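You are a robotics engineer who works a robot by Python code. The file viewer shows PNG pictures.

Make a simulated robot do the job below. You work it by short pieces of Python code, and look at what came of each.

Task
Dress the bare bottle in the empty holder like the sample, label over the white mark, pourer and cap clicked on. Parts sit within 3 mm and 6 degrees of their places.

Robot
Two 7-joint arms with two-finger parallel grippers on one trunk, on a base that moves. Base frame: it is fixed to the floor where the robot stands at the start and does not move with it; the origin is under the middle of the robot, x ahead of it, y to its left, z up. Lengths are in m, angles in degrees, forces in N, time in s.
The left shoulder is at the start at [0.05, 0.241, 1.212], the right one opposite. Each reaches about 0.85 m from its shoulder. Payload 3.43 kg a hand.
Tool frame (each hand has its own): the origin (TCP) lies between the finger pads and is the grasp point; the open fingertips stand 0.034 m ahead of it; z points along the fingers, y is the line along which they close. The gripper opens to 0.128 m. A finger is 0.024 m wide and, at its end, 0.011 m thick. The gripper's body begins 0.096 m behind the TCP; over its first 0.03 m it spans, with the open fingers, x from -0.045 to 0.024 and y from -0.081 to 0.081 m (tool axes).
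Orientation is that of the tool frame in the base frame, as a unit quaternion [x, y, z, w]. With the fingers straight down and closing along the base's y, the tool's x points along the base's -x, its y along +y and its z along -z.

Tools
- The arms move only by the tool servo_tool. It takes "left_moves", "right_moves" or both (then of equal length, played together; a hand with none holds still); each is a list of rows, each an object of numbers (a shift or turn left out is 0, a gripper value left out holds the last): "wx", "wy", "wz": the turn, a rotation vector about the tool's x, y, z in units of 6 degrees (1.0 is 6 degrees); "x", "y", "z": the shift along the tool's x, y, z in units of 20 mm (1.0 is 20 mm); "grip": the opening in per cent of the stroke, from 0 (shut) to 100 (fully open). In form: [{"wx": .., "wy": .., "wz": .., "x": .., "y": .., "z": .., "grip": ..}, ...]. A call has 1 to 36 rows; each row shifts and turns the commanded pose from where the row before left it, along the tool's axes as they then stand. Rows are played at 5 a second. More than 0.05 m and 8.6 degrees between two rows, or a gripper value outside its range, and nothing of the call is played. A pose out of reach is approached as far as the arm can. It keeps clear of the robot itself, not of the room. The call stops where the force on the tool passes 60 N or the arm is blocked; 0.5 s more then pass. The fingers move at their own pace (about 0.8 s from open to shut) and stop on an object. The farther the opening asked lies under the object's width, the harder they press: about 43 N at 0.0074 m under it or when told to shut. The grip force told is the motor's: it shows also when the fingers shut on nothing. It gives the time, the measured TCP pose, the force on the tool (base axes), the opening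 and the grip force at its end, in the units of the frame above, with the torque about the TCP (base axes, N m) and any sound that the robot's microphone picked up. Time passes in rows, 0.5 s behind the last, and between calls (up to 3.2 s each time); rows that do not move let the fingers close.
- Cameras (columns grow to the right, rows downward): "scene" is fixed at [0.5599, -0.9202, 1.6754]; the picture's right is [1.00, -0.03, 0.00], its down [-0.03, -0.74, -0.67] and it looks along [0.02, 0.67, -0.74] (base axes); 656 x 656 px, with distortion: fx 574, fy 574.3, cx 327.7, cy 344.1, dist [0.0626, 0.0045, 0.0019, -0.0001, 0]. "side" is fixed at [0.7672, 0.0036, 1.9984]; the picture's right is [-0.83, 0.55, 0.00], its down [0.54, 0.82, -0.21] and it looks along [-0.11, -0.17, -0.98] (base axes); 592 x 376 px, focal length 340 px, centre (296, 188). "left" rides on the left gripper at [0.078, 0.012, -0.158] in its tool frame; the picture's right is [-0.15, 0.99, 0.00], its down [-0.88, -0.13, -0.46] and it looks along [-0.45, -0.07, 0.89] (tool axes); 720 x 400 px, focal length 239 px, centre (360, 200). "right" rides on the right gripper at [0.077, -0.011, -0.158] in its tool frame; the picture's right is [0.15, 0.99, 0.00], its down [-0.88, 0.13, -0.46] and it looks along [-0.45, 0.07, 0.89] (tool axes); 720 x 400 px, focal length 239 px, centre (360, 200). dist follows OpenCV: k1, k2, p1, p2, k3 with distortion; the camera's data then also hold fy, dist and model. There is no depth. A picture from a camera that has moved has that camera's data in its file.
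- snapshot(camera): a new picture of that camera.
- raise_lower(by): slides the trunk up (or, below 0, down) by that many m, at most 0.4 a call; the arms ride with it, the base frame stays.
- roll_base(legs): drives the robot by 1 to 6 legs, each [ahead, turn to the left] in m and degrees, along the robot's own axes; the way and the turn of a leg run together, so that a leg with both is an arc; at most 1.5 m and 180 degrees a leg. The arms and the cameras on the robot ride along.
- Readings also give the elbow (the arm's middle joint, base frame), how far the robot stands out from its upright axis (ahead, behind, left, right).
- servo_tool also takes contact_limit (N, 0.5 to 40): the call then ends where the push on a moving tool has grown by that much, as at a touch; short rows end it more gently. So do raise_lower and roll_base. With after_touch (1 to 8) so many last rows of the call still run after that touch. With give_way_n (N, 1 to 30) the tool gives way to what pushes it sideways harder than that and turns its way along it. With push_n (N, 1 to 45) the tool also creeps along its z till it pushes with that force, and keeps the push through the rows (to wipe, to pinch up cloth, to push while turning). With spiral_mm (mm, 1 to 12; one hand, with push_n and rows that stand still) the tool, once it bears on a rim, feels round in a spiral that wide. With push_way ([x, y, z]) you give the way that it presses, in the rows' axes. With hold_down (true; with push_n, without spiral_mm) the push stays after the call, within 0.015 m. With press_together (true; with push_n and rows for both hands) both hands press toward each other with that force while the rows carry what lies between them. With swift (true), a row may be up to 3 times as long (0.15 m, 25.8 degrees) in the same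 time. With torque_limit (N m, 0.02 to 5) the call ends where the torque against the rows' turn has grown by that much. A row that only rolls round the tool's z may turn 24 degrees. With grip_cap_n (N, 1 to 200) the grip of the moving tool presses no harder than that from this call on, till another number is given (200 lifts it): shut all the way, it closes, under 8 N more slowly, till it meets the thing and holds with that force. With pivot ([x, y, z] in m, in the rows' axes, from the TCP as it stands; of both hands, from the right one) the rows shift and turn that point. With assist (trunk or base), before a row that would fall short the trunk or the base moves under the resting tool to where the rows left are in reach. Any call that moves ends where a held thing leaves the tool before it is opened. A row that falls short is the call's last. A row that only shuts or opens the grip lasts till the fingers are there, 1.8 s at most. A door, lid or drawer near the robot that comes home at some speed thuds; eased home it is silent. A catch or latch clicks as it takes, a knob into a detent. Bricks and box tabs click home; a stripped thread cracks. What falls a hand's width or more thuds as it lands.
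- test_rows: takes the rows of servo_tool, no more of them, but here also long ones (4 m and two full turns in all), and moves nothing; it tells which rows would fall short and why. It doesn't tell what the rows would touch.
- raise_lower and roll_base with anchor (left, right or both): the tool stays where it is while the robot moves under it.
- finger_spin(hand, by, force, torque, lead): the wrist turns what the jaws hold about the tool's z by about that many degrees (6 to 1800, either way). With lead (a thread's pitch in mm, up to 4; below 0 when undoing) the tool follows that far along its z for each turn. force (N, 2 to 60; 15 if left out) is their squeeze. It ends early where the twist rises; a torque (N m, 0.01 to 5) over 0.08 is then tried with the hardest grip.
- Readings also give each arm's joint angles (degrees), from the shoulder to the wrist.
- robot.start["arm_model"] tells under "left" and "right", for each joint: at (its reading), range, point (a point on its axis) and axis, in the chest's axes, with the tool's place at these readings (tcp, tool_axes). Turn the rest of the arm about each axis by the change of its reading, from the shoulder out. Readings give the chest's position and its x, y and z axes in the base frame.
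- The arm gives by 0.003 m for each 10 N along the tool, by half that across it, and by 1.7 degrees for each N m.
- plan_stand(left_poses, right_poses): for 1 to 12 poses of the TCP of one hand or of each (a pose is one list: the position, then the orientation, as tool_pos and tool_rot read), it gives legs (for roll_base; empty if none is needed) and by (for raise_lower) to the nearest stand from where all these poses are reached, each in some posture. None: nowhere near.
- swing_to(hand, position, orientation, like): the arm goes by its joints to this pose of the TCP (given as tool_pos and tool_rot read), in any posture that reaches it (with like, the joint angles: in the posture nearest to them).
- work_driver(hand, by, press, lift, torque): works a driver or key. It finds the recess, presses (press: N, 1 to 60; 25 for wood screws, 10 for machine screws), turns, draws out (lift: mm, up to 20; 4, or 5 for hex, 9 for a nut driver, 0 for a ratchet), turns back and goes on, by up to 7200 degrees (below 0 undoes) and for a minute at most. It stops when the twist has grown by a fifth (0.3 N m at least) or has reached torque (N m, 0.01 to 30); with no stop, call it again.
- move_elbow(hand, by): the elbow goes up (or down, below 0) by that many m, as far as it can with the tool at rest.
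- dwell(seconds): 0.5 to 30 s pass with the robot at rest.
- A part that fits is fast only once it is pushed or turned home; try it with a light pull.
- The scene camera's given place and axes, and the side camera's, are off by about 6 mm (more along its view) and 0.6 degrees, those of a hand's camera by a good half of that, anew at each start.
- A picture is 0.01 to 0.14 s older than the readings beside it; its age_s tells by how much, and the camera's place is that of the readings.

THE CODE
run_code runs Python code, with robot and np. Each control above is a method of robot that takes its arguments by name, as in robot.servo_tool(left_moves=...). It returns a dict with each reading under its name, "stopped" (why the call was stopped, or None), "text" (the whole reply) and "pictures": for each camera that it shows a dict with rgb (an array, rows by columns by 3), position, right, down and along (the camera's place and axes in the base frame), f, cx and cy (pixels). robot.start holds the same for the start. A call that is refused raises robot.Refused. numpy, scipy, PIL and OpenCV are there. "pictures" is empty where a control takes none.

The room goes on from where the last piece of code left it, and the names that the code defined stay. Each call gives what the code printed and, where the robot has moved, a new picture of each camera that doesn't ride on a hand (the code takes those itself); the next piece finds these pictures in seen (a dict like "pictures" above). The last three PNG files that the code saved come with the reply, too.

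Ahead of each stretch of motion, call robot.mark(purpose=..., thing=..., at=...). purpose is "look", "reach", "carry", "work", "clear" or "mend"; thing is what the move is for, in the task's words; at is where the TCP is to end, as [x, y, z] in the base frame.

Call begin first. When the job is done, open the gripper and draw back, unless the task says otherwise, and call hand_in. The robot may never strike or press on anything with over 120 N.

Request:
begin()

```text
The code runs in /workdir/runs/start0.
t: 0.0
left_tool_pos: [0.3713, -0.0388, 1.1558]
left_tool_rot: [0.001, 1.0, 0.0, 0.0]
left_force: [-0.4, 0.2, -0.3]
left_torque: [0.03, 0.01, -0.02]
left_grip_width: 0.1282
left_grasp_force: 0.2
left_joint angles: [110.0, 5.7, -79.4, 89.3, -69.7, 102.1, -92.2]
left_elbow: [0.3434, 0.2539, 1.3207]
right_tool_pos: [0.317, -0.3977, 1.1643]
right_tool_rot: [-0.001, 1.0, 0.0, 0.0]
right_force: [-0.4, -0.4, 0.5]
right_torque: [-0.03, 0.02, -0.03]
right_grip_width: 0.1283
right_grasp_force: 0.0
right_joint angles: [-1.7, 105.3, 29.4, 115.0, -63.5, 107.2, -146.7]
right_elbow: [0.0673, -0.5372, 1.3041]
trunk travel left (down, up): [-0.384, 0.018]
robot x, y, heading: [-0.0011, 0.0007, 0.1]
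stands out: [0.418, 0.28, 0.308, 0.606]
chest position: [0.0006, -0.0005, 1.2123]
chest axes: [[1.0, 0.0, 0.0], [0.0, 1.0, 0.0], [0.0, 0.0, 1.0]]
at 0 s; pictures: scene, side
```

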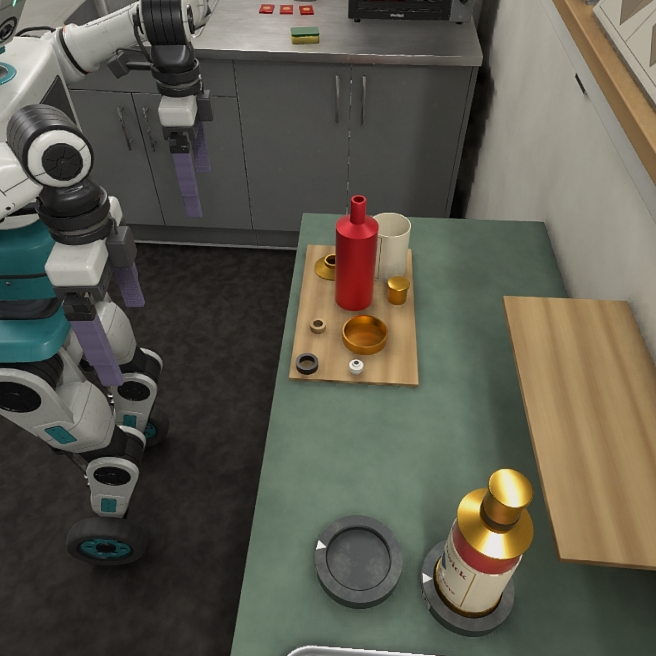

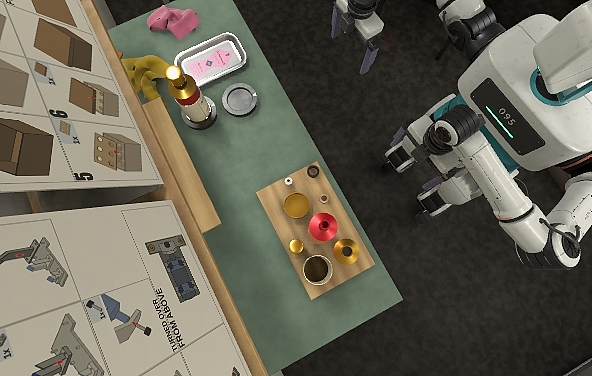

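```python
from PIL import Image
import cv2, json
print(robot.start.keys())
print(robot.start['arm_model'])
P={}
for c in ['scene','side','left','right']:
    r=robot.snapshot(camera=c)
    p=r['pictures'][c]; P[c]=p
    print(c,{k:v for k,v in p.items() if k!='rgb'})
def crop(p,box,s,name):
    im=Image.fromarray(p['rgb'] if isinstance(p,dict) else p).crop(box)
    im=im.resize((int(im.width*s),int(im.height*s)),Image.BICUBIC); im.save(name); return im
crop(P['scene'],(270,180,440,400),5,'a.png')
crop(P['scene'],(300,450,560,656),4,'b.png')
Image.fromarray(np.vstack([P['left']['rgb'],P['right']['rgb']])).save('c.png')
```

```text
dict_keys(['stopped', 'text', 't', 'left_tool_pos', 'left_tool_rot', 'left_force', 'left_torque', 'left_grip_width', 'left_grasp_force', 'left_joint angles', 'left_elbow', 'right_tool_pos', 'right_tool_rot', 'right_force', 'right_torque', 'right_grip_width', 'right_grasp_force', 'right_joint angles', 'right_elbow', 'trunk travel left (down, up)', 'robot x, y, heading', 'stands out', 'chest position', 'chest axes', 'pictures', 'arm_model'])
{'left': {'at': [110.04, 5.67, -79.4, 89.34, -69.71, 102.1, -92.24], 'range': [[-66.0, 170.0], [-23.0, 147.0], [-147.0, 147.0], [2.0, 144.0], [-164.0, 164.0], [-115.0, 115.0], [-172.0, 172.0]], 'point': [[0.05, 0.1768, 0.0], [0.05, 0.2412, 0.0], [0.1369, 0.2503, 0.0317], [0.3404, 0.2522, 0.1099], [0.3628, 0.1606, 0.1368], [0.3707, -0.0387, 0.1796], [0.3707, -0.0387, 0.1246]], 'axis': [[0.0, -1.0, 0.0], [-0.3428, 0.0, 0.9394], [-0.9348, -0.0988, -0.3411], [0.354, -0.1831, -0.9172], [-0.0388, 0.9769, -0.21], [0.9992, 0.0396, -0.0004], [0.0004, 0.0003, 1.0]], 'slides': [False, False, False, False, False, False, False], 'tcp': [0.3706, -0.0388, -0.0564], 'tool_axes': [[-1.0, -0.0005, 0.0004], [-0.0005, 1.0, -0.0003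], [-0.0004, -0.0003, -1.0]]}, 'right': {'at': [-1.73, 105.28, 29.43, 115.0, -63.46, 107.2, -146.73], 'range': [[-66.0, 170.0], [-23.0, 147.0], [-147.0, 147.0], [2.0, 144.0], [-164.0, 164.0], [-115.0, 115.0], [-172.0, 172.0]], 'point': [[0.05, -0.1767, 0.0], [0.05, -0.2411, 0.0], [0.0507, -0.3309, 0.0245], [0.0702, -0.5376, 0.0906], [0.1545, -0.5036, 0.1274], [0.3174, -0.3965, 0.1875], [0.3173, -0.3966, 0.1325]], 'axis': [[0.0, -1.0, 0.0], [-0.9995, 0.0, 0.0302], [0.008, -0.9646, 0.2634], [-0.4658, 0.2295, 0.8546], [0.7986, 0.525, 0.2943], [-0.5491, 0.8358, -0.001], [-0.0007, -0.0016, -1.0]], 'slides': [False, False, False, False, False, False, False], 'tcp': [0.3172, -0.3969, -0.0485], 'tool_axes': [[-1.0, -0.0005, 0.0007], [-0.0005, 1.0, -0.0016], [-0.0007, -0.0016, -1.0]]}}
scene {'position': array([ 0.5599, -0.9202,  1.6754]), 'right': array([ 0.9994, -0.0346,  0.    ]), 'down': array([-0.0256, -0.7394, -0.6728]), 'along': array([ 0.0233,  0.6724, -0.7398]), 'f': 574.0, 'cx': 327.7, 'cy': 344.1, 'fy': 574.3, 'dist': array([ 0.0626,  0.0045,  0.0019, -0.0001,  0.    ]), 'model': 'radial', 'age_s': 0.094}
side {'position': array([0.7672, 0.0036, 1.9984]), 'right': array([-0.8345,  0.5511,  0.    ]), 'down': array([ 0.5391,  0.8163, -0.2076]), 'along': array([-0.1144, -0.1733, -0.9782]), 'f': 339.6, 'cx': 296.0, 'cy': 188.0, 'age_s': 0.046}
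left {'position': array([ 0.2934, -0.0265,  1.3141]), 'right': array([ 1.460e-01,  9.893e-01, -2.000e-04]), 'down': array([ 0.8809, -0.1299,  0.4551]), 'along': array([ 0.4503, -0.0666, -0.8904]), 'f': 239.3, 'cx': 360.0, 'cy': 200.0, 'age_s': 0.04}
right {'position': array([ 0.2394, -0.4068,  1.3216]), 'right': array([-0.1483,  0.9889, -0.0017]), 'down': array([0.8807, 0.1329, 0.4547]), 'along': array([ 0.45  ,  0.066 , -0.8906]), 'f': 239.3, 'cx': 360.0, 'cy': 200.0, 'age_s': 0.036}
at 0 s; pictures: a.png, b.png, c.png
```

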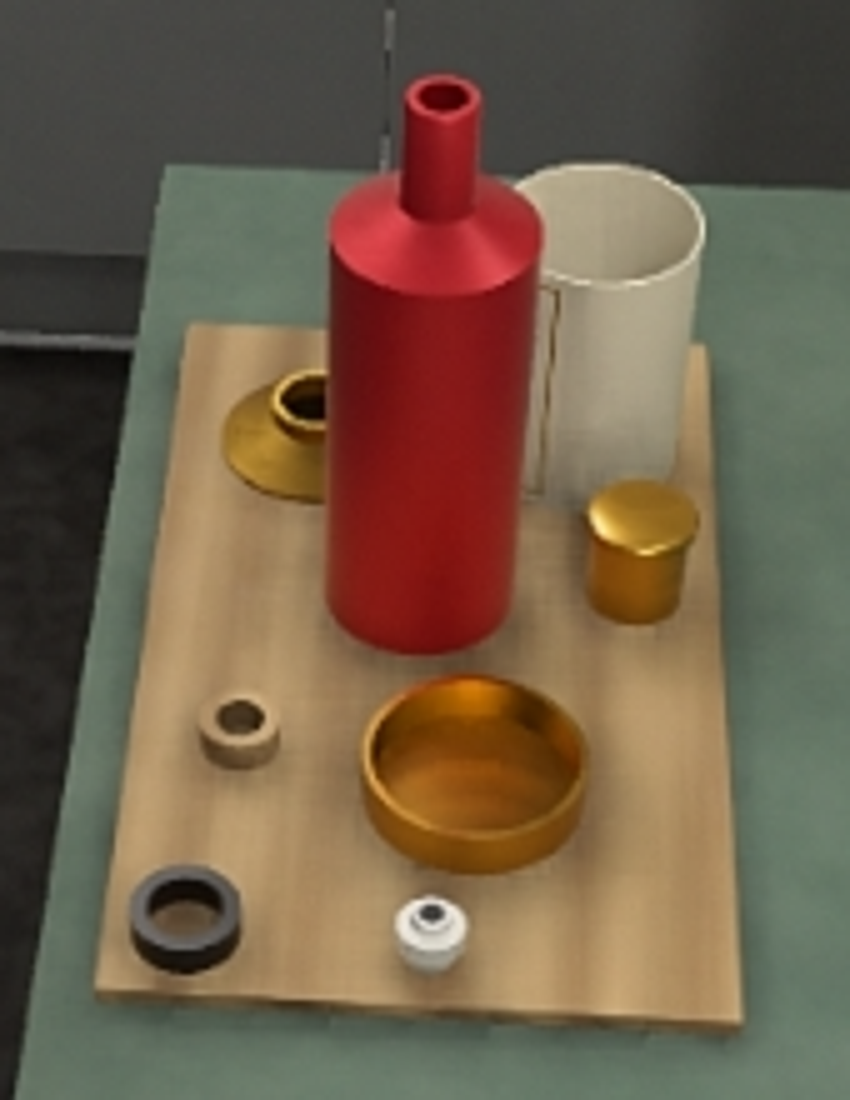

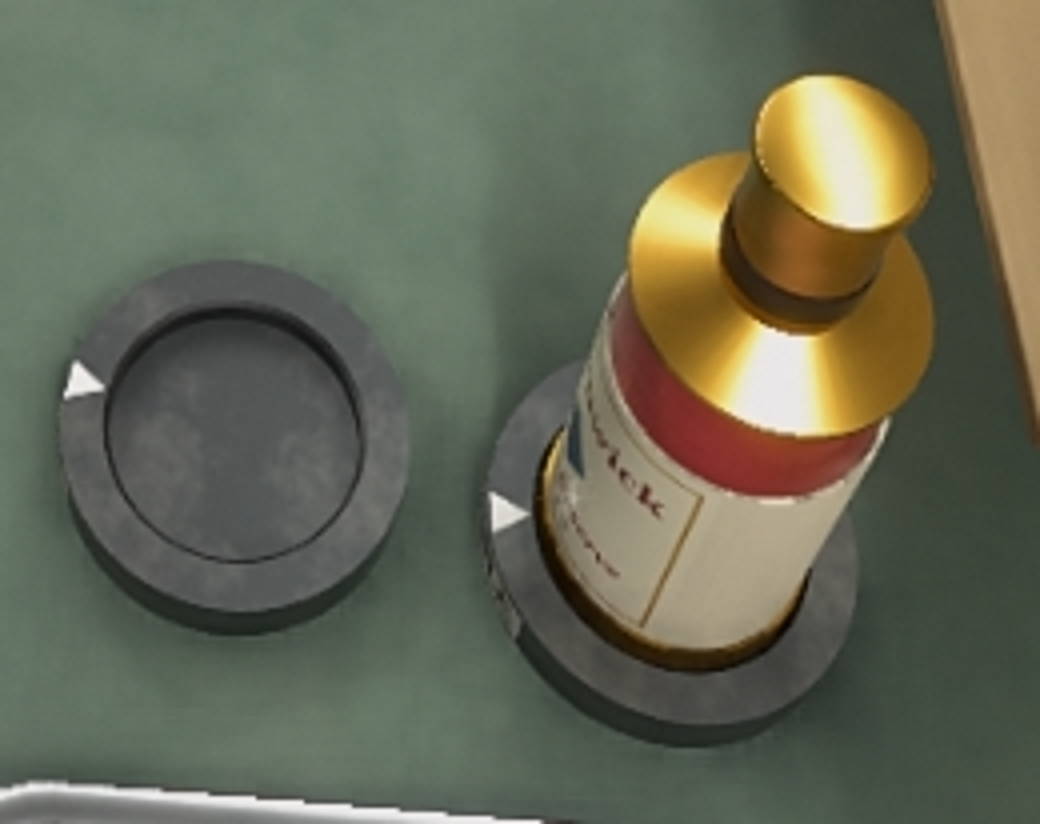

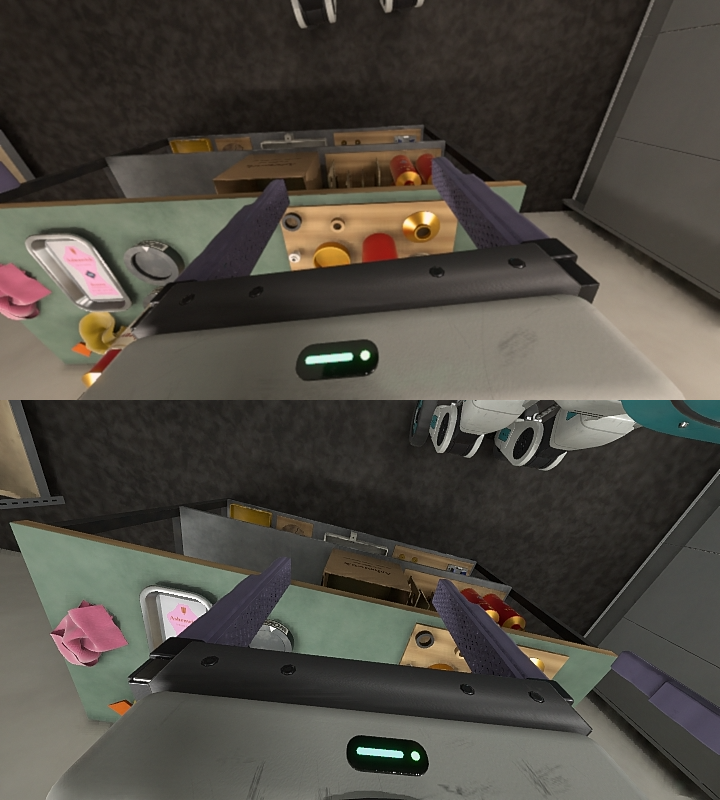

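```python
crop(P['side'],(250,150,390,310),7,'a.png')
crop(P['side'],(130,10,290,150),7,'b.png')
im=Image.fromarray(P['left']['rgb']).rotate(180).resize((1800,1000),Image.BICUBIC); im.save('c.png')
```

```text
at 0 s; pictures: a.png, b.png, c.png
```

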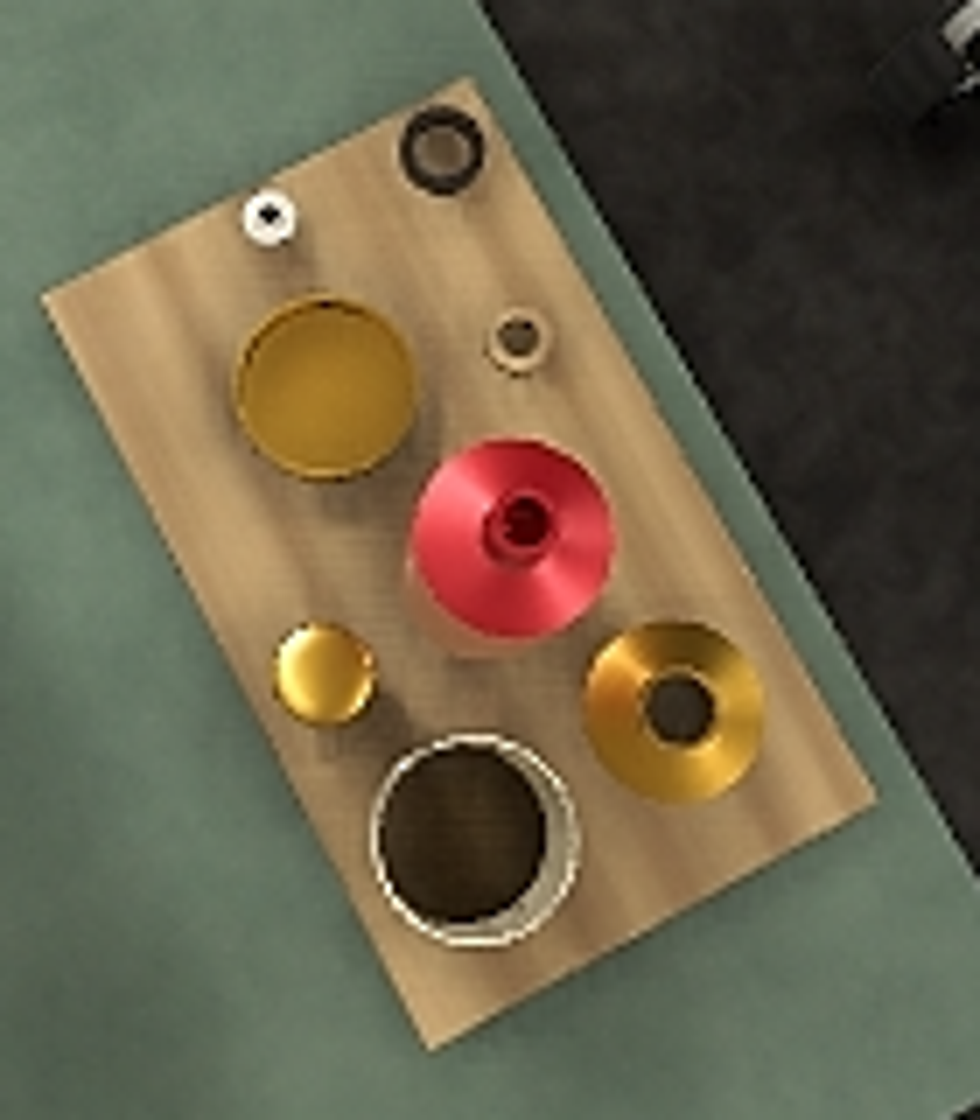

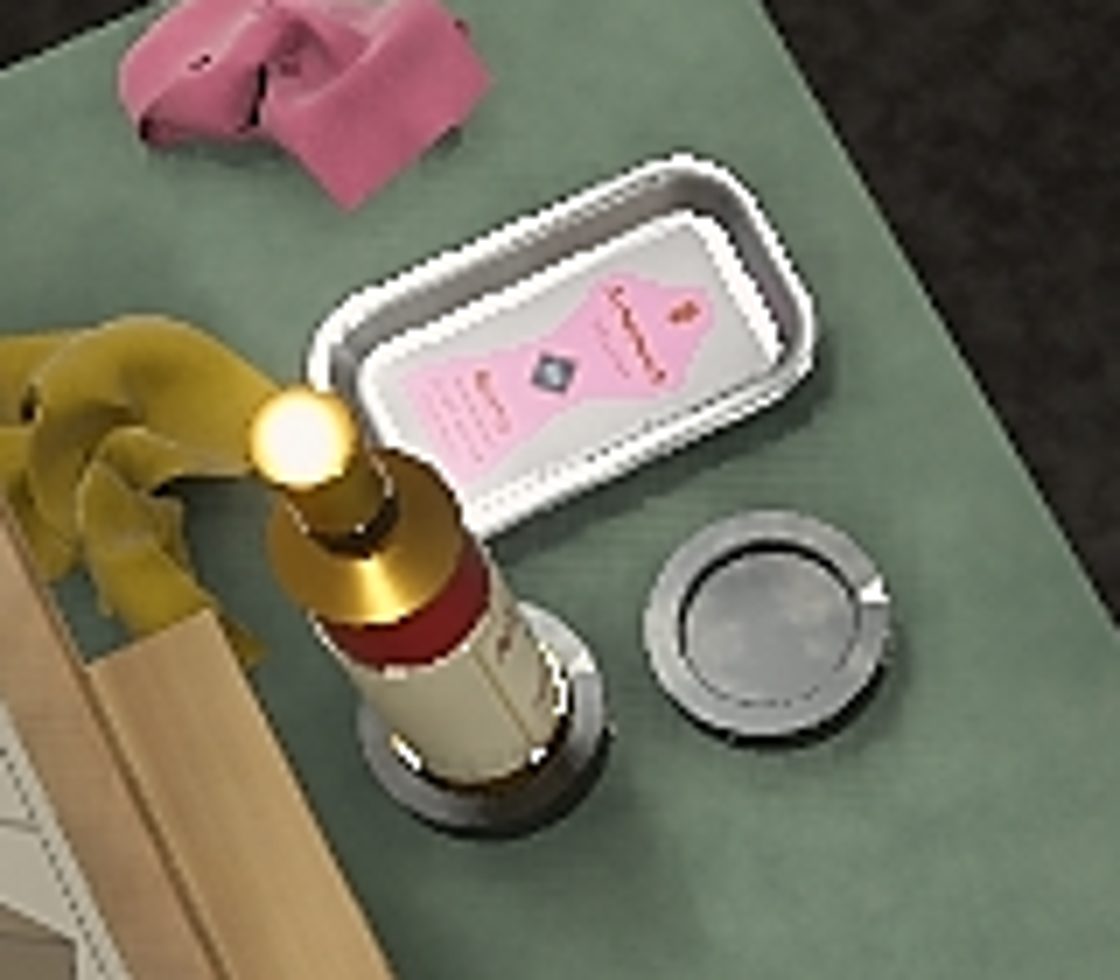

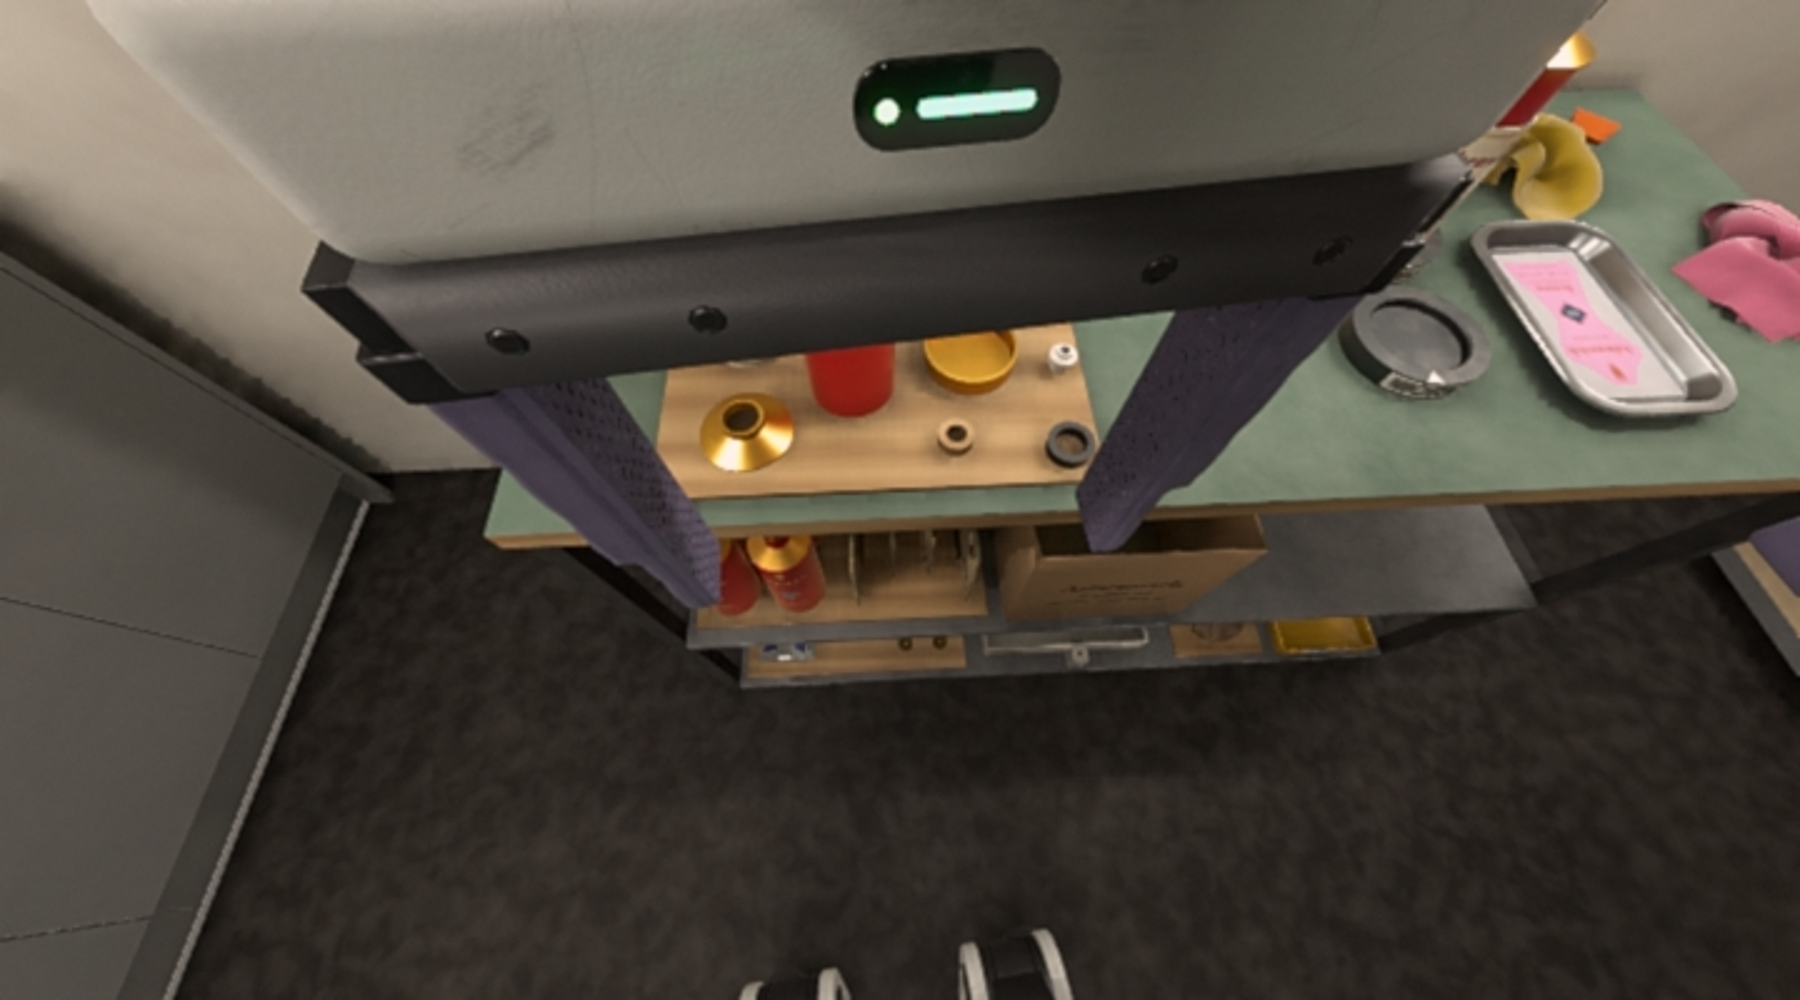

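```python
from scipy.spatial.transform import Rotation as Rot
from scipy.optimize import least_squares
np.set_printoptions(precision=4,suppress=True,linewidth=160)
def camR(p):
    M=np.array([p['right'],p['down'],p['along']],float)
    u,s,vt=np.linalg.svd(M); return u@vt
def proj(p,X):
    X=np.atleast_2d(np.array(X,float)); c=(X-p['position'])@camR(p).T
    x=c[:,0]/c[:,2]; y=c[:,1]/c[:,2]
    if 'dist' in p and p['dist'] is not None:
        k1,k2,p1,p2,k3=p['dist']; r2=x*x+y*y; g=1+k1*r2+k2*r2**2+k3*r2**3
        x,y=x*g+2*p1*x*y+p2*(r2+2*x*x), y*g+p1*(r2+2*y*y)+2*p2*x*y
    return np.stack([p['f']*x+p['cx'],p.get('fy',p['f'])*y+p['cy']],1)
def ray(p,uv):
    xd=(uv[0]-p['cx'])/p['f']; yd=(uv[1]-p['cy'])/p.get('fy',p['f']); x,y=xd,yd
    if 'dist' in p and p['dist'] is not None:
        k1,k2,p1,p2,k3=p['dist']
        for i in range(20):
            r2=x*x+y*y; g=1+k1*r2+k2*r2**2+k3*r2**3
            x,y=(xd-(2*p1*x*y+p2*(r2+2*x*x)))/g,(yd-(p1*(r2+2*y*y)+2*p2*x*y))/g
    d=np.array([x,y,1])@camR(p); return d/np.linalg.norm(d)
def onz(p,uv,z):
    d=ray(p,uv); return p['position']+d*(z-p['position'][2])/d[2]
def tri(obs):
    A=np.zeros((3,3));b=np.zeros(3)
    for p,uv in obs:
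        d=ray(p,uv);M=np.eye(3)-np.outer(d,d);A+=M;b+=M@p['position']
    X=np.linalg.solve(A,b)
    return X,[ (proj(p,X)[0]-uv).round(1) for p,uv in obs]
sa=lambda u,v:(270+u/5,180+v/5)
sb=lambda u,v:(300+u/4,450+v/4)
da=lambda u,v:(250+u/7,150+v/7)
db=lambda u,v:(130+u/7,10+v/7)
lf=lambda u,v:(720-u/2.5,400-v/2.5)
S,D,L,Rr=P['scene'],P['side'],P['left'],P['right']
pts={'mouth':[(S,sa(443,95)),(D,da(525,520))],
'pourer':[(S,sa(432,912)),(D,da(269,214)),(L,lf(1065,350))],
'black':[(S,sa(185,906)),(D,da(442,150)),(L,lf(1072,441))],
'tan':[(S,sa(239,718)),(D,da(519,338)),(L,lf(957,433))],
'cup':[(S,sa(475,757)),(D,da(325,387))],
'cap':[(S,sa(643,516)),(D,da(325,673))],
'sleeve':[(S,sa(605,224)),(D,da(476,840))],
'shoulder':[(S,sa(315,400)),(D,da(680,708)),(L,lf(742,415))],
'c1':[(S,sa(96,990)),(D,da(470,75))],
'c2':[(S,sa(743,1022)),(D,da(41,298))],
'c3':[(S,sa(708,345)),(D,da(431,1052))],
'c4':[(S,sa(188,323)),(D,da(878,797))],
'tablecorner':[(S,sa(166,165)),(D,(403,300)),(L,lf(485,535))],
'holder':[(S,sb(234,435)),(D,db(767,622)),(L,lf(1420,335))],
'mark':[(S,sb(105,390)),(D,db(860,598))],
'smark':[(S,sb(530,515)),(D,db(565,672))],
'scap':[(S,sb(843,152)),(D,db(302,437))],
}
for k,o in pts.items(): print(k,*tri(o))
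```

```text
mouth [ 0.6482 -0.0317  1.0836] [array([1. , 0.2]), array([ 0.6, -0.3])]
pourer [ 0.642  -0.2345  0.8755] [array([ 3. , -2.4]), array([-0.3, -1. ]), array([ 0. , -2.7])]
black [ 0.5513 -0.2182  0.8624] [array([ 3.1, -2. ]), array([-0.4, -1.2]), array([ 0.4, -2.7])]
tan [ 0.5737 -0.1193  0.8621] [array([ 2.9, -2.3]), array([-0.6, -1.1]), array([ 0.1, -3. ])]
cup [ 0.6628 -0.147   0.8581] [array([1.5, 0.2]), array([ 0.8, -0.3])]
cap [ 0.7396 -0.0322  0.8797] [array([1. , 0.1]), array([ 0.6, -0.2])]
sleeve [0.7271 0.0642 0.9561] [array([0.6, 0.1]), array([ 0.4, -0.2])]
shoulder [0.6122 0.0674 0.8718] [array([ 3., -3.]), array([-0.8, -1.1]), array([-0.3, -3.7])]
c1 [ 0.5128 -0.243   0.8384] [array([0.8, 0.2]), array([ 0.4, -0.2])]
c2 [ 0.7542 -0.265   0.8366] [array([1.7, 0.2]), array([ 0.8, -0.3])]
c3 [0.7942 0.1399 0.8312] [array([0.7, 0.1]), array([ 0.5, -0.2])]
c4 [0.5512 0.1605 0.8346] [array([0.5, 0.1]), array([ 0.3, -0.1])]
tablecorner [0.5464 0.2998 0.8332] [array([ 2.3, -2.5]), array([-1. , -0.8]), array([-0.5, -3.6])]
holder [ 0.621  -0.5899  0.8625] [array([ 4.1, -2.7]), array([-0.2, -1.2]), array([ 0.3, -2.3])]
mark [ 0.5722 -0.5736  0.8556] [array([1.6, 0.3]), array([ 0.6, -0.3])]
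smark [ 0.7203 -0.622   0.8551] [array([2.8, 0.5]), array([ 1.1, -0.3])]
scap [ 0.7679 -0.6263  1.1175] [array([3.5, 0.4]), array([ 1.2, -0.2])]
at 0 s; pictures: none, as the robot has not moved
```

```python
def crop(p,box,s,name=None,gamma=1.0,rot=False):
    a=(p['rgb'] if isinstance(p,dict) else p)
    if gamma!=1: a=(255*(a/255.)**gamma).astype(np.uint8)
    im=Image.fromarray(a).crop(box)
    im=im.resize((int(im.width*s),int(im.height*s)),Image.LANCZOS)
    if rot: im=im.rotate(180)
    if name: im.save(name)
    return im
crop(S,(290,310,370,385),14,'a.png')
crop(L,(275,195,455,275),8,'b.png')
crop(Rr,(390,215,570,285),8,'c.png')
```

```text
at 0 s; pictures: a.png, b.png, c.png
```

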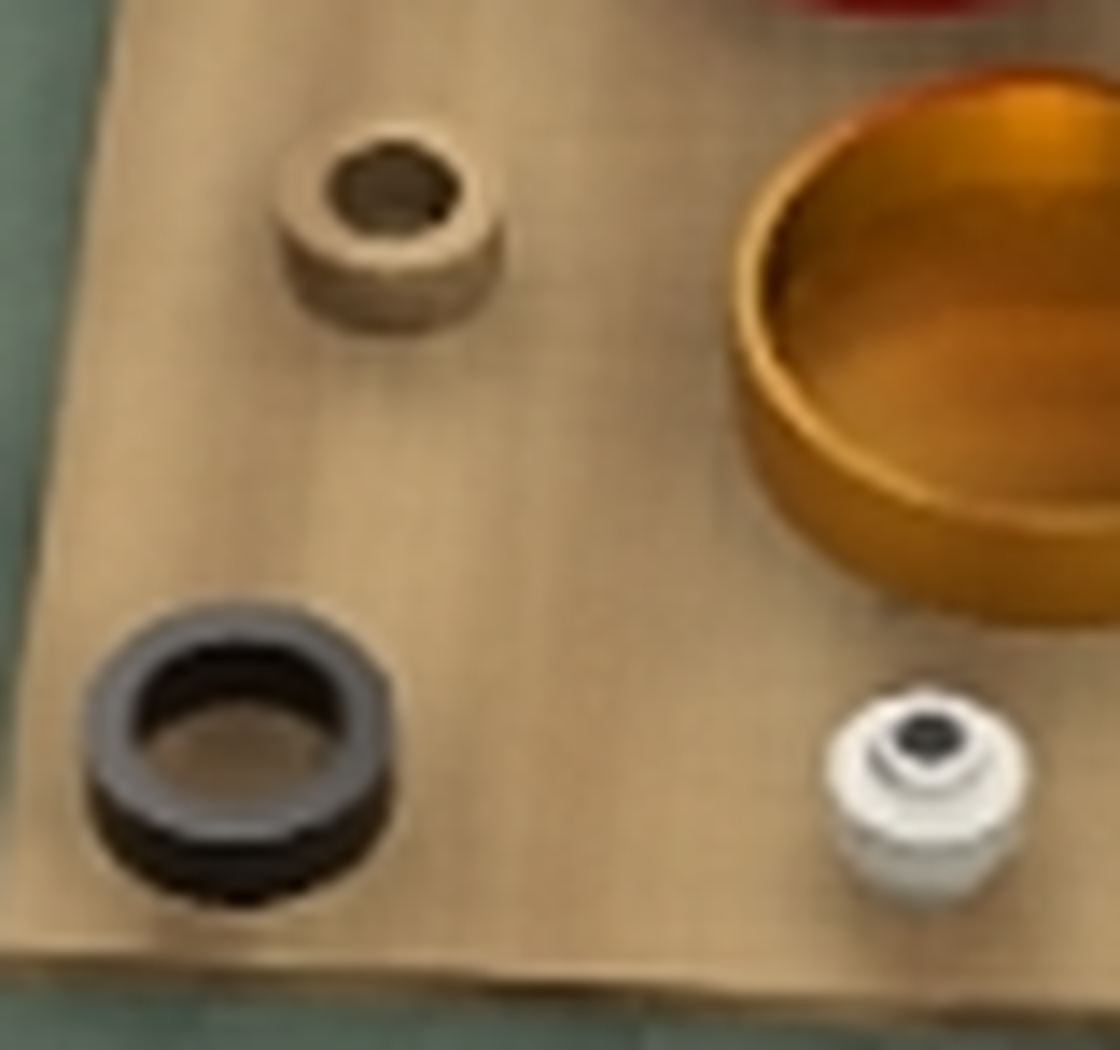

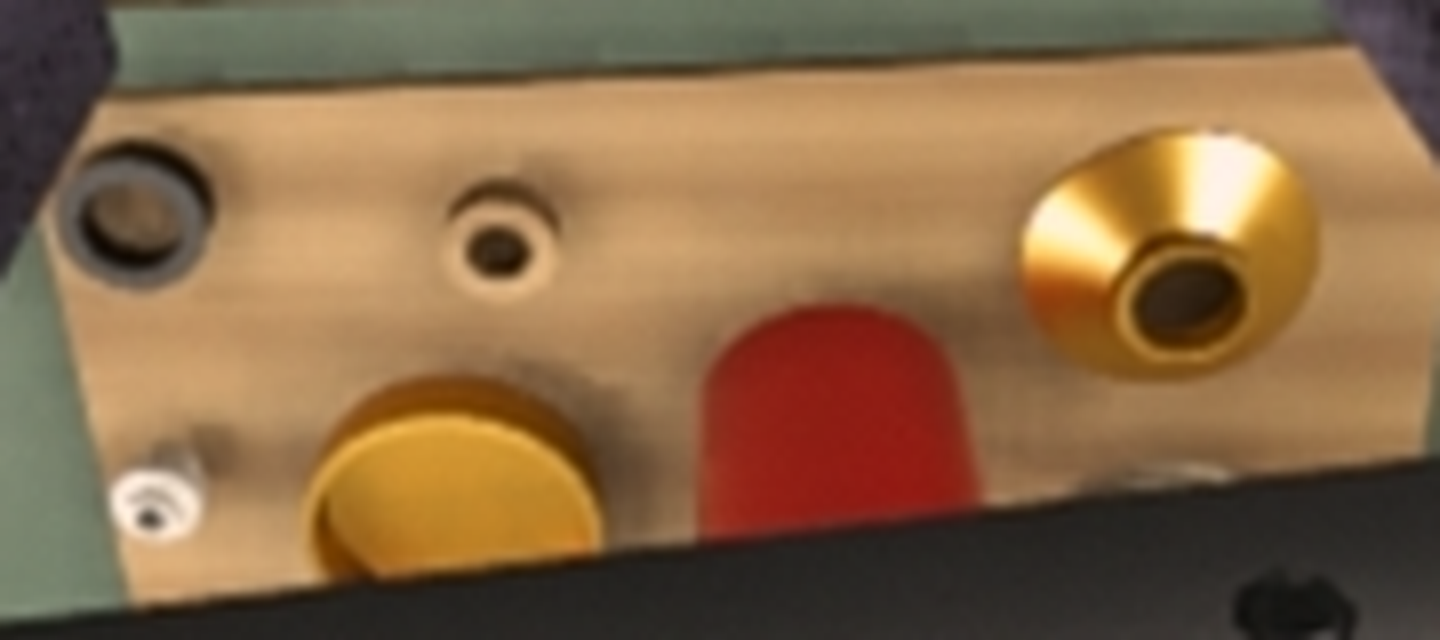

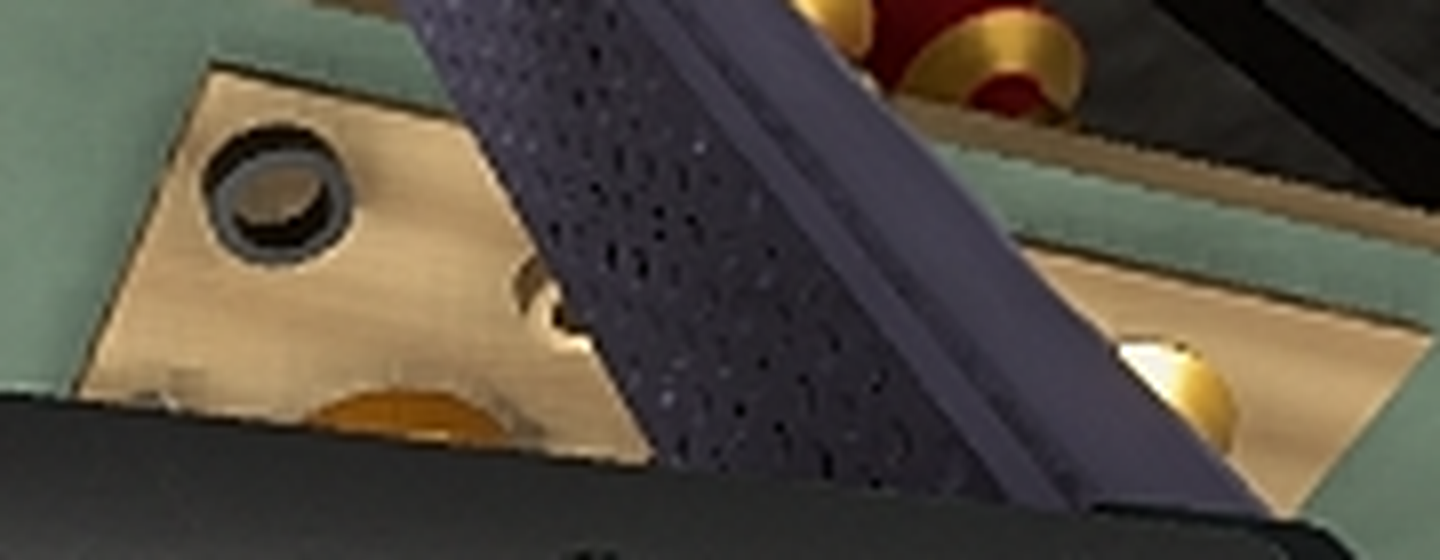

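```python
crop(L,(100,230,200,340),10,'a.png',rot=True)
crop(Rr,(240,210,310,265),14,'b.png',rot=True)
crop(S,(410,460,545,645),7,'c.png',gamma=0.7)
```

```text
at 0 s; pictures: a.png, b.png, c.png
```

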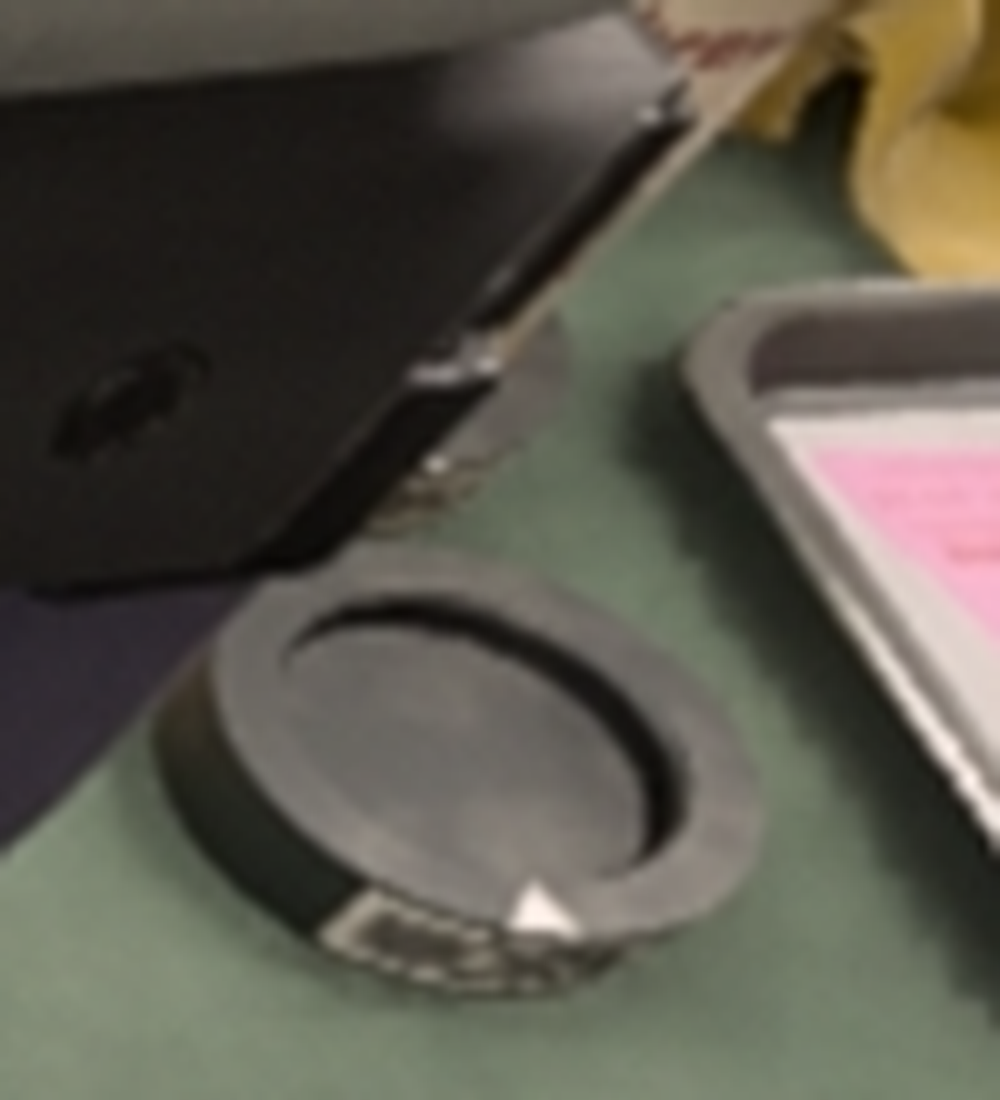

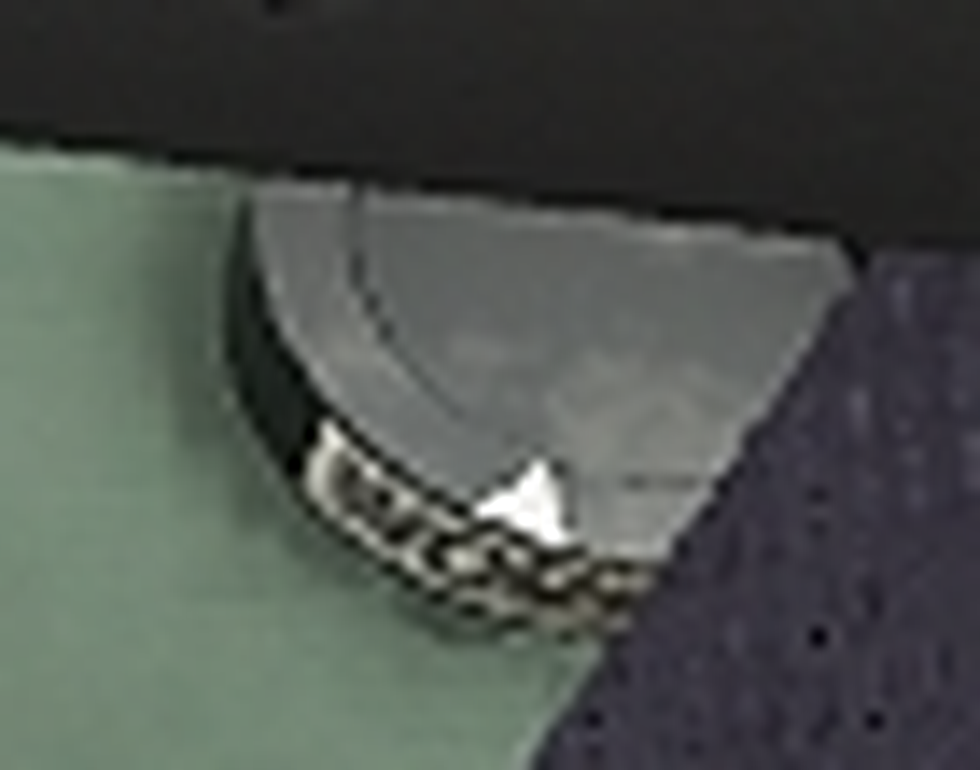

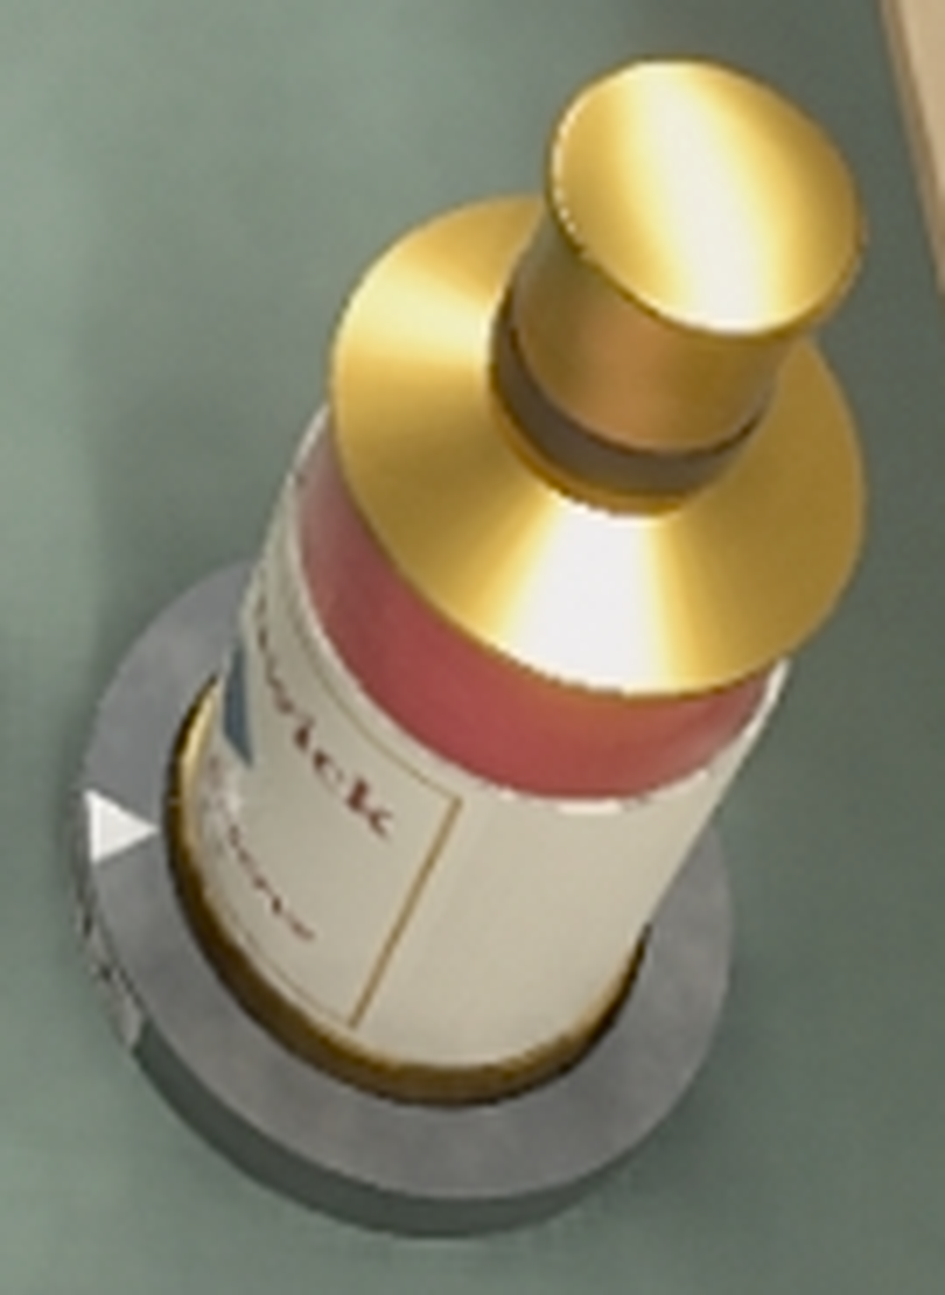

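```python
for c in P: P[c]['name']=c
CORR={c:np.zeros(6) for c in P}
def cc(p,corr=None):
    k=(corr if corr is not None else CORR)[p['name']]
    R0=camR(p); R=Rot.from_rotvec(k[3:]).as_matrix()@R0
    q=dict(p); q['position']=p['position']+k[:3]@R0; q['right'],q['down'],q['along']=R
    return q
s14=lambda u,v:(290+u/14,310+v/14)
l8=lambda u,v:(275+u/8,195+v/8)
r8=lambda u,v:(390+u/8,215+v/8)
l10=lambda u,v:(200-u/10,340-v/10)
r14=lambda u,v:(310-u/14,265-v/14)
pts={'mouth':[(S,sa(443,95)),(D,da(525,520))],
'pourer':[(S,s14(929,735)),(D,da(269,214)),(L,l8(151,518))],
'black':[(S,s14(240,722)),(D,da(442,150)),(L,l8(132,225)),(Rr,r8(281,208))],
'tan':[(S,s14(393,190)),(D,da(519,338)),(L,l8(499,250))],
'cup':[(S,sa(475,757)),(D,da(325,387))],
'cap':[(S,sa(643,516)),(D,da(325,673))],
'sleeve':[(S,sa(605,224)),(D,da(476,840))],
'shoulder':[(S,sa(315,400)),(D,da(680,708)),(L,l8(1188,303))],
'c1':[(S,sa(96,990)),(D,da(470,75)),(Rr,r8(211,68))],
'c2':[(S,sa(743,1022)),(D,da(41,298))],
'c3':[(S,sa(708,345)),(D,da(431,1052))],
'c4':[(S,sa(188,323)),(D,da(878,797)),(Rr,r8(1435,337))],
'tablecorner':[(S,sa(166,165)),(D,(403,300)),(L,lf(485,535))],
'mark':[(S,sb(105,390)),(D,db(860,598)),(L,l10(533,878)),(Rr,r14(543,455))],
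'smark':[(S,sb(530,515)),(D,db(565,672))],
'scap':[(S,sb(843,152)),(D,db(302,437))],
}
names=list(pts); cams=list(P)
sig={'scene':np.array([.004,.004,.007]+[np.radians(.4)]*3),'side':np.array([.004,.004,.007]+[np.radians(.4)]*3),
'left':np.array([.0022,.0022,.004]+[np.radians(.22)]*3),'right':np.array([.0022,.0022,.004]+[np.radians(.22)]*3)}
def res(v):
    corr={c:v[6*i:6*i+6] for i,c in enumerate(cams)}
    X=v[24:].reshape(-1,3); r=[corr[c]/sig[c] for c in cams]
    for n,x in zip(names,X):
        for p,uv in pts[n]: r.append((proj(cc(p,corr),x)[0]-uv)/0.4)
    z=np.array([X[names.index(k)][2] for k in ['c1','c2','c3','c4']]); r.append((z-z.mean())/0.0003)
    return np.concatenate(r)
v0=np.concatenate([np.zeros(24)]+[tri(pts[n])[0] for n in names])
o=least_squares(res,v0,x_scale=0.003,loss='soft_l1')
for i,c in enumerate(cams): CORR[c]=o.x[6*i:6*i+6]; print(c,CORR[c][:3]*1000,np.degrees(CORR[c][3:]))
for n,x in zip(names,o.x[24:].reshape(-1,3)): print(n,x,[(proj(cc(p),x)[0]-uv).round(1) for p,uv in pts[n]])
```

```text
scene [ 4.0047 -3.0792  2.7599] [-0.4476 -0.1328  0.2653]
side [ 0.777  -0.6795  3.4741] [-0.0956  0.0575 -0.1623]
left [ 0.9539 -0.6688 -0.485 ] [-0.0627 -0.0735  0.0248]
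right [-2.1306 -0.1935 -0.7416] [-0.0276  0.5239 -0.1689]
mouth [ 0.6509 -0.0338  1.0983] [array([0.1, 0. ]), array([ 0.1, -0. ])]
pourer [ 0.6426 -0.2315  0.8824] [array([-0.1,  0.1]), array([0.1, 0.1]), array([0. , 0.1])]
black [ 0.5525 -0.215   0.8688] [array([-0.1,  0.1]), array([ 0. , -0.1]), array([0.1, 0.2]), array([0.1, 0. ])]
tan [ 0.5748 -0.1168  0.8695] [array([-0.2,  0.1]), array([-0.,  0.]), array([0.1, 0.2])]
cup [ 0.6655 -0.1475  0.8766] [array([0.1, 0. ]), array([ 0.2, -0.1])]
cap [ 0.7413 -0.035   0.8995] [array([-0., -0.]), array([-0.1,  0. ])]
sleeve [0.729  0.0595 0.9751] [array([-0.2, -0. ]), array([-0.2,  0.1])]
shoulder [0.6123 0.0686 0.8791] [array([ 0.2, -0.1]), array([ 0.2, -0. ]), array([-0.1, -0.1])]
c1 [ 0.518  -0.2419  0.8552] [array([-0.6,  0. ]), array([-0.3,  0.1]), array([0. , 0.5])]
c2 [ 0.7555 -0.2638  0.8552] [array([0., 0.]), array([0.1, 0. ])]
c3 [0.7948 0.1326 0.8552] [array([-0.1, -0.1]), array([-0.1, -0. ])]
c4 [0.5566 0.1548 0.8552] [array([-0. ,  0.1]), array([0. , 0.2]), array([-0. , -0.1])]
tablecorner [0.5475 0.2965 0.8448] [array([ 0.3, -0.1]), array([-0. , -0.2]), array([ 0. , -0.2])]
mark [ 0.5775 -0.5686  0.8726] [array([ 0.2, -0.3]), array([-0.7, -0. ]), array([-0.1, -0.3]), array([-0.1, -0.3])]
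smark [ 0.7216 -0.6158  0.8721] [array([0.1, 0. ]), array([ 0.2, -0. ])]
scap [ 0.768  -0.6211  1.1284] [array([0., 0.]), array([ 0.1, -0. ])]
at 0 s; pictures: none, as the robot has not moved
```

```python
from scipy.ndimage import map_coordinates, gaussian_filter
from PIL import ImageDraw
def circ(c,r,ang):
    a=np.radians(ang); return np.stack([c[0]+r*np.cos(a),c[1]+r*np.sin(a),np.full(len(a),c[2])],1)
def samp(p,uv):
    im=p['rgb'].astype(float)
    return np.stack([map_coordinates(im[:,:,k],[uv[...,1]-.5,uv[...,0]-.5],order=3,mode='nearest') for k in range(3)],-1)
def edges(p,c,r,ang,w=1.5,thr=6):
    q=cc(p); ang=np.array(ang,float); uv=proj(q,circ(c,r,ang)); t=proj(q,circ(c,r,ang+.5))-uv
    t/=np.linalg.norm(t,axis=1)[:,None]; n=np.stack([t[:,1],-t[:,0]],1)
    s=np.arange(-w-.3,w+.31,.1)
    G=uv[:,None,:]+n[:,None,:]*s[None,:,None]
    V=(samp(p,G)+samp(p,G+.6*t[:,None,:])+samp(p,G-.6*t[:,None,:]))/3
    g=np.linalg.norm(V[:,6:]-V[:,:-6],axis=2)/.6; ss=s[3:-3]
    i=g.argmax(1); ok=(i>0)&(i<len(ss)-1)&(g.max(1)>thr)
    return (uv+n*ss[i][:,None])[ok],ang[ok]
def cres(q,c,r,e,ang):
    uv=proj(q,circ(c,r,ang)); t=proj(q,circ(c,r,ang+.5))-uv
    t/=np.linalg.norm(t,axis=1)[:,None]
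    return (e-uv)[:,0]*t[:,1]-(e-uv)[:,1]*t[:,0]
def overlay(p,box,s,circs,name,gamma=1.0,ptsl=None,rot=False):
    im=crop(p,box,s,gamma=gamma); d=ImageDraw.Draw(im); q=cc(p)
    for c,r in circs:
        uv=(proj(q,circ(c,r,np.arange(0,360,4.)))-box[:2])*s
        for u,v in uv: d.ellipse([u-1,v-1,u+1,v+1],fill=(0,255,255))
    if ptsl is not None:
        for u,v in (np.array(ptsl)-box[:2])*s: d.ellipse([u-2,v-2,u+2,v+2],fill=(255,0,255))
    if rot: im=im.rotate(180)
    if name: im.save(name)
    return im
ZB=0.8552
M={'bottle':([0.6509,-0.0338],[(1.0983,.0135),(1.0983,.009),(1.058,.0135),(1.040,.036),(ZB,.036)]),
'cup':([0.6655,-0.1475],[(.8766,.0425),(.8766,.039),(ZB,.0425),(ZB+.003,.038)]),
'cap':([0.7413,-0.035],[(.8995,.0225),(ZB,.0195)]),
'sleeve':([0.729,0.0595],[(.9751,.041),(.9751,.0385),(ZB,.041)]),
'shoulder':([0.6123,0.0686],[(.8791,.015),(.8791,.018),(ZB,.04)]),
'black':([0.5525,-0.215],[(.8688,.0205),(.8688,.0145),(ZB,.0205),(ZB,.0145)]),
'tan':([0.5748,-0.1168],[(.8695,.0155),(.8695,.009),(ZB,.0155)]),
'pourer':([0.6426,-0.2315],[(.8824,.004),(.8824,.007),(.876,.013),(ZB,.009)])}
def allc(M): return [((xy[0],xy[1],z),r) for xy,cs in M.values() for z,r in cs]
overlay(S,(290,185,420,320),8,allc(M),'a.png')
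overlay(S,(290,300,400,385),11,allc(M),'b.png')
overlay(D,(270,160,370,295),8,allc(M),'c.png')
```

```text
at 0 s; pictures: a.png, b.png, c.png
```

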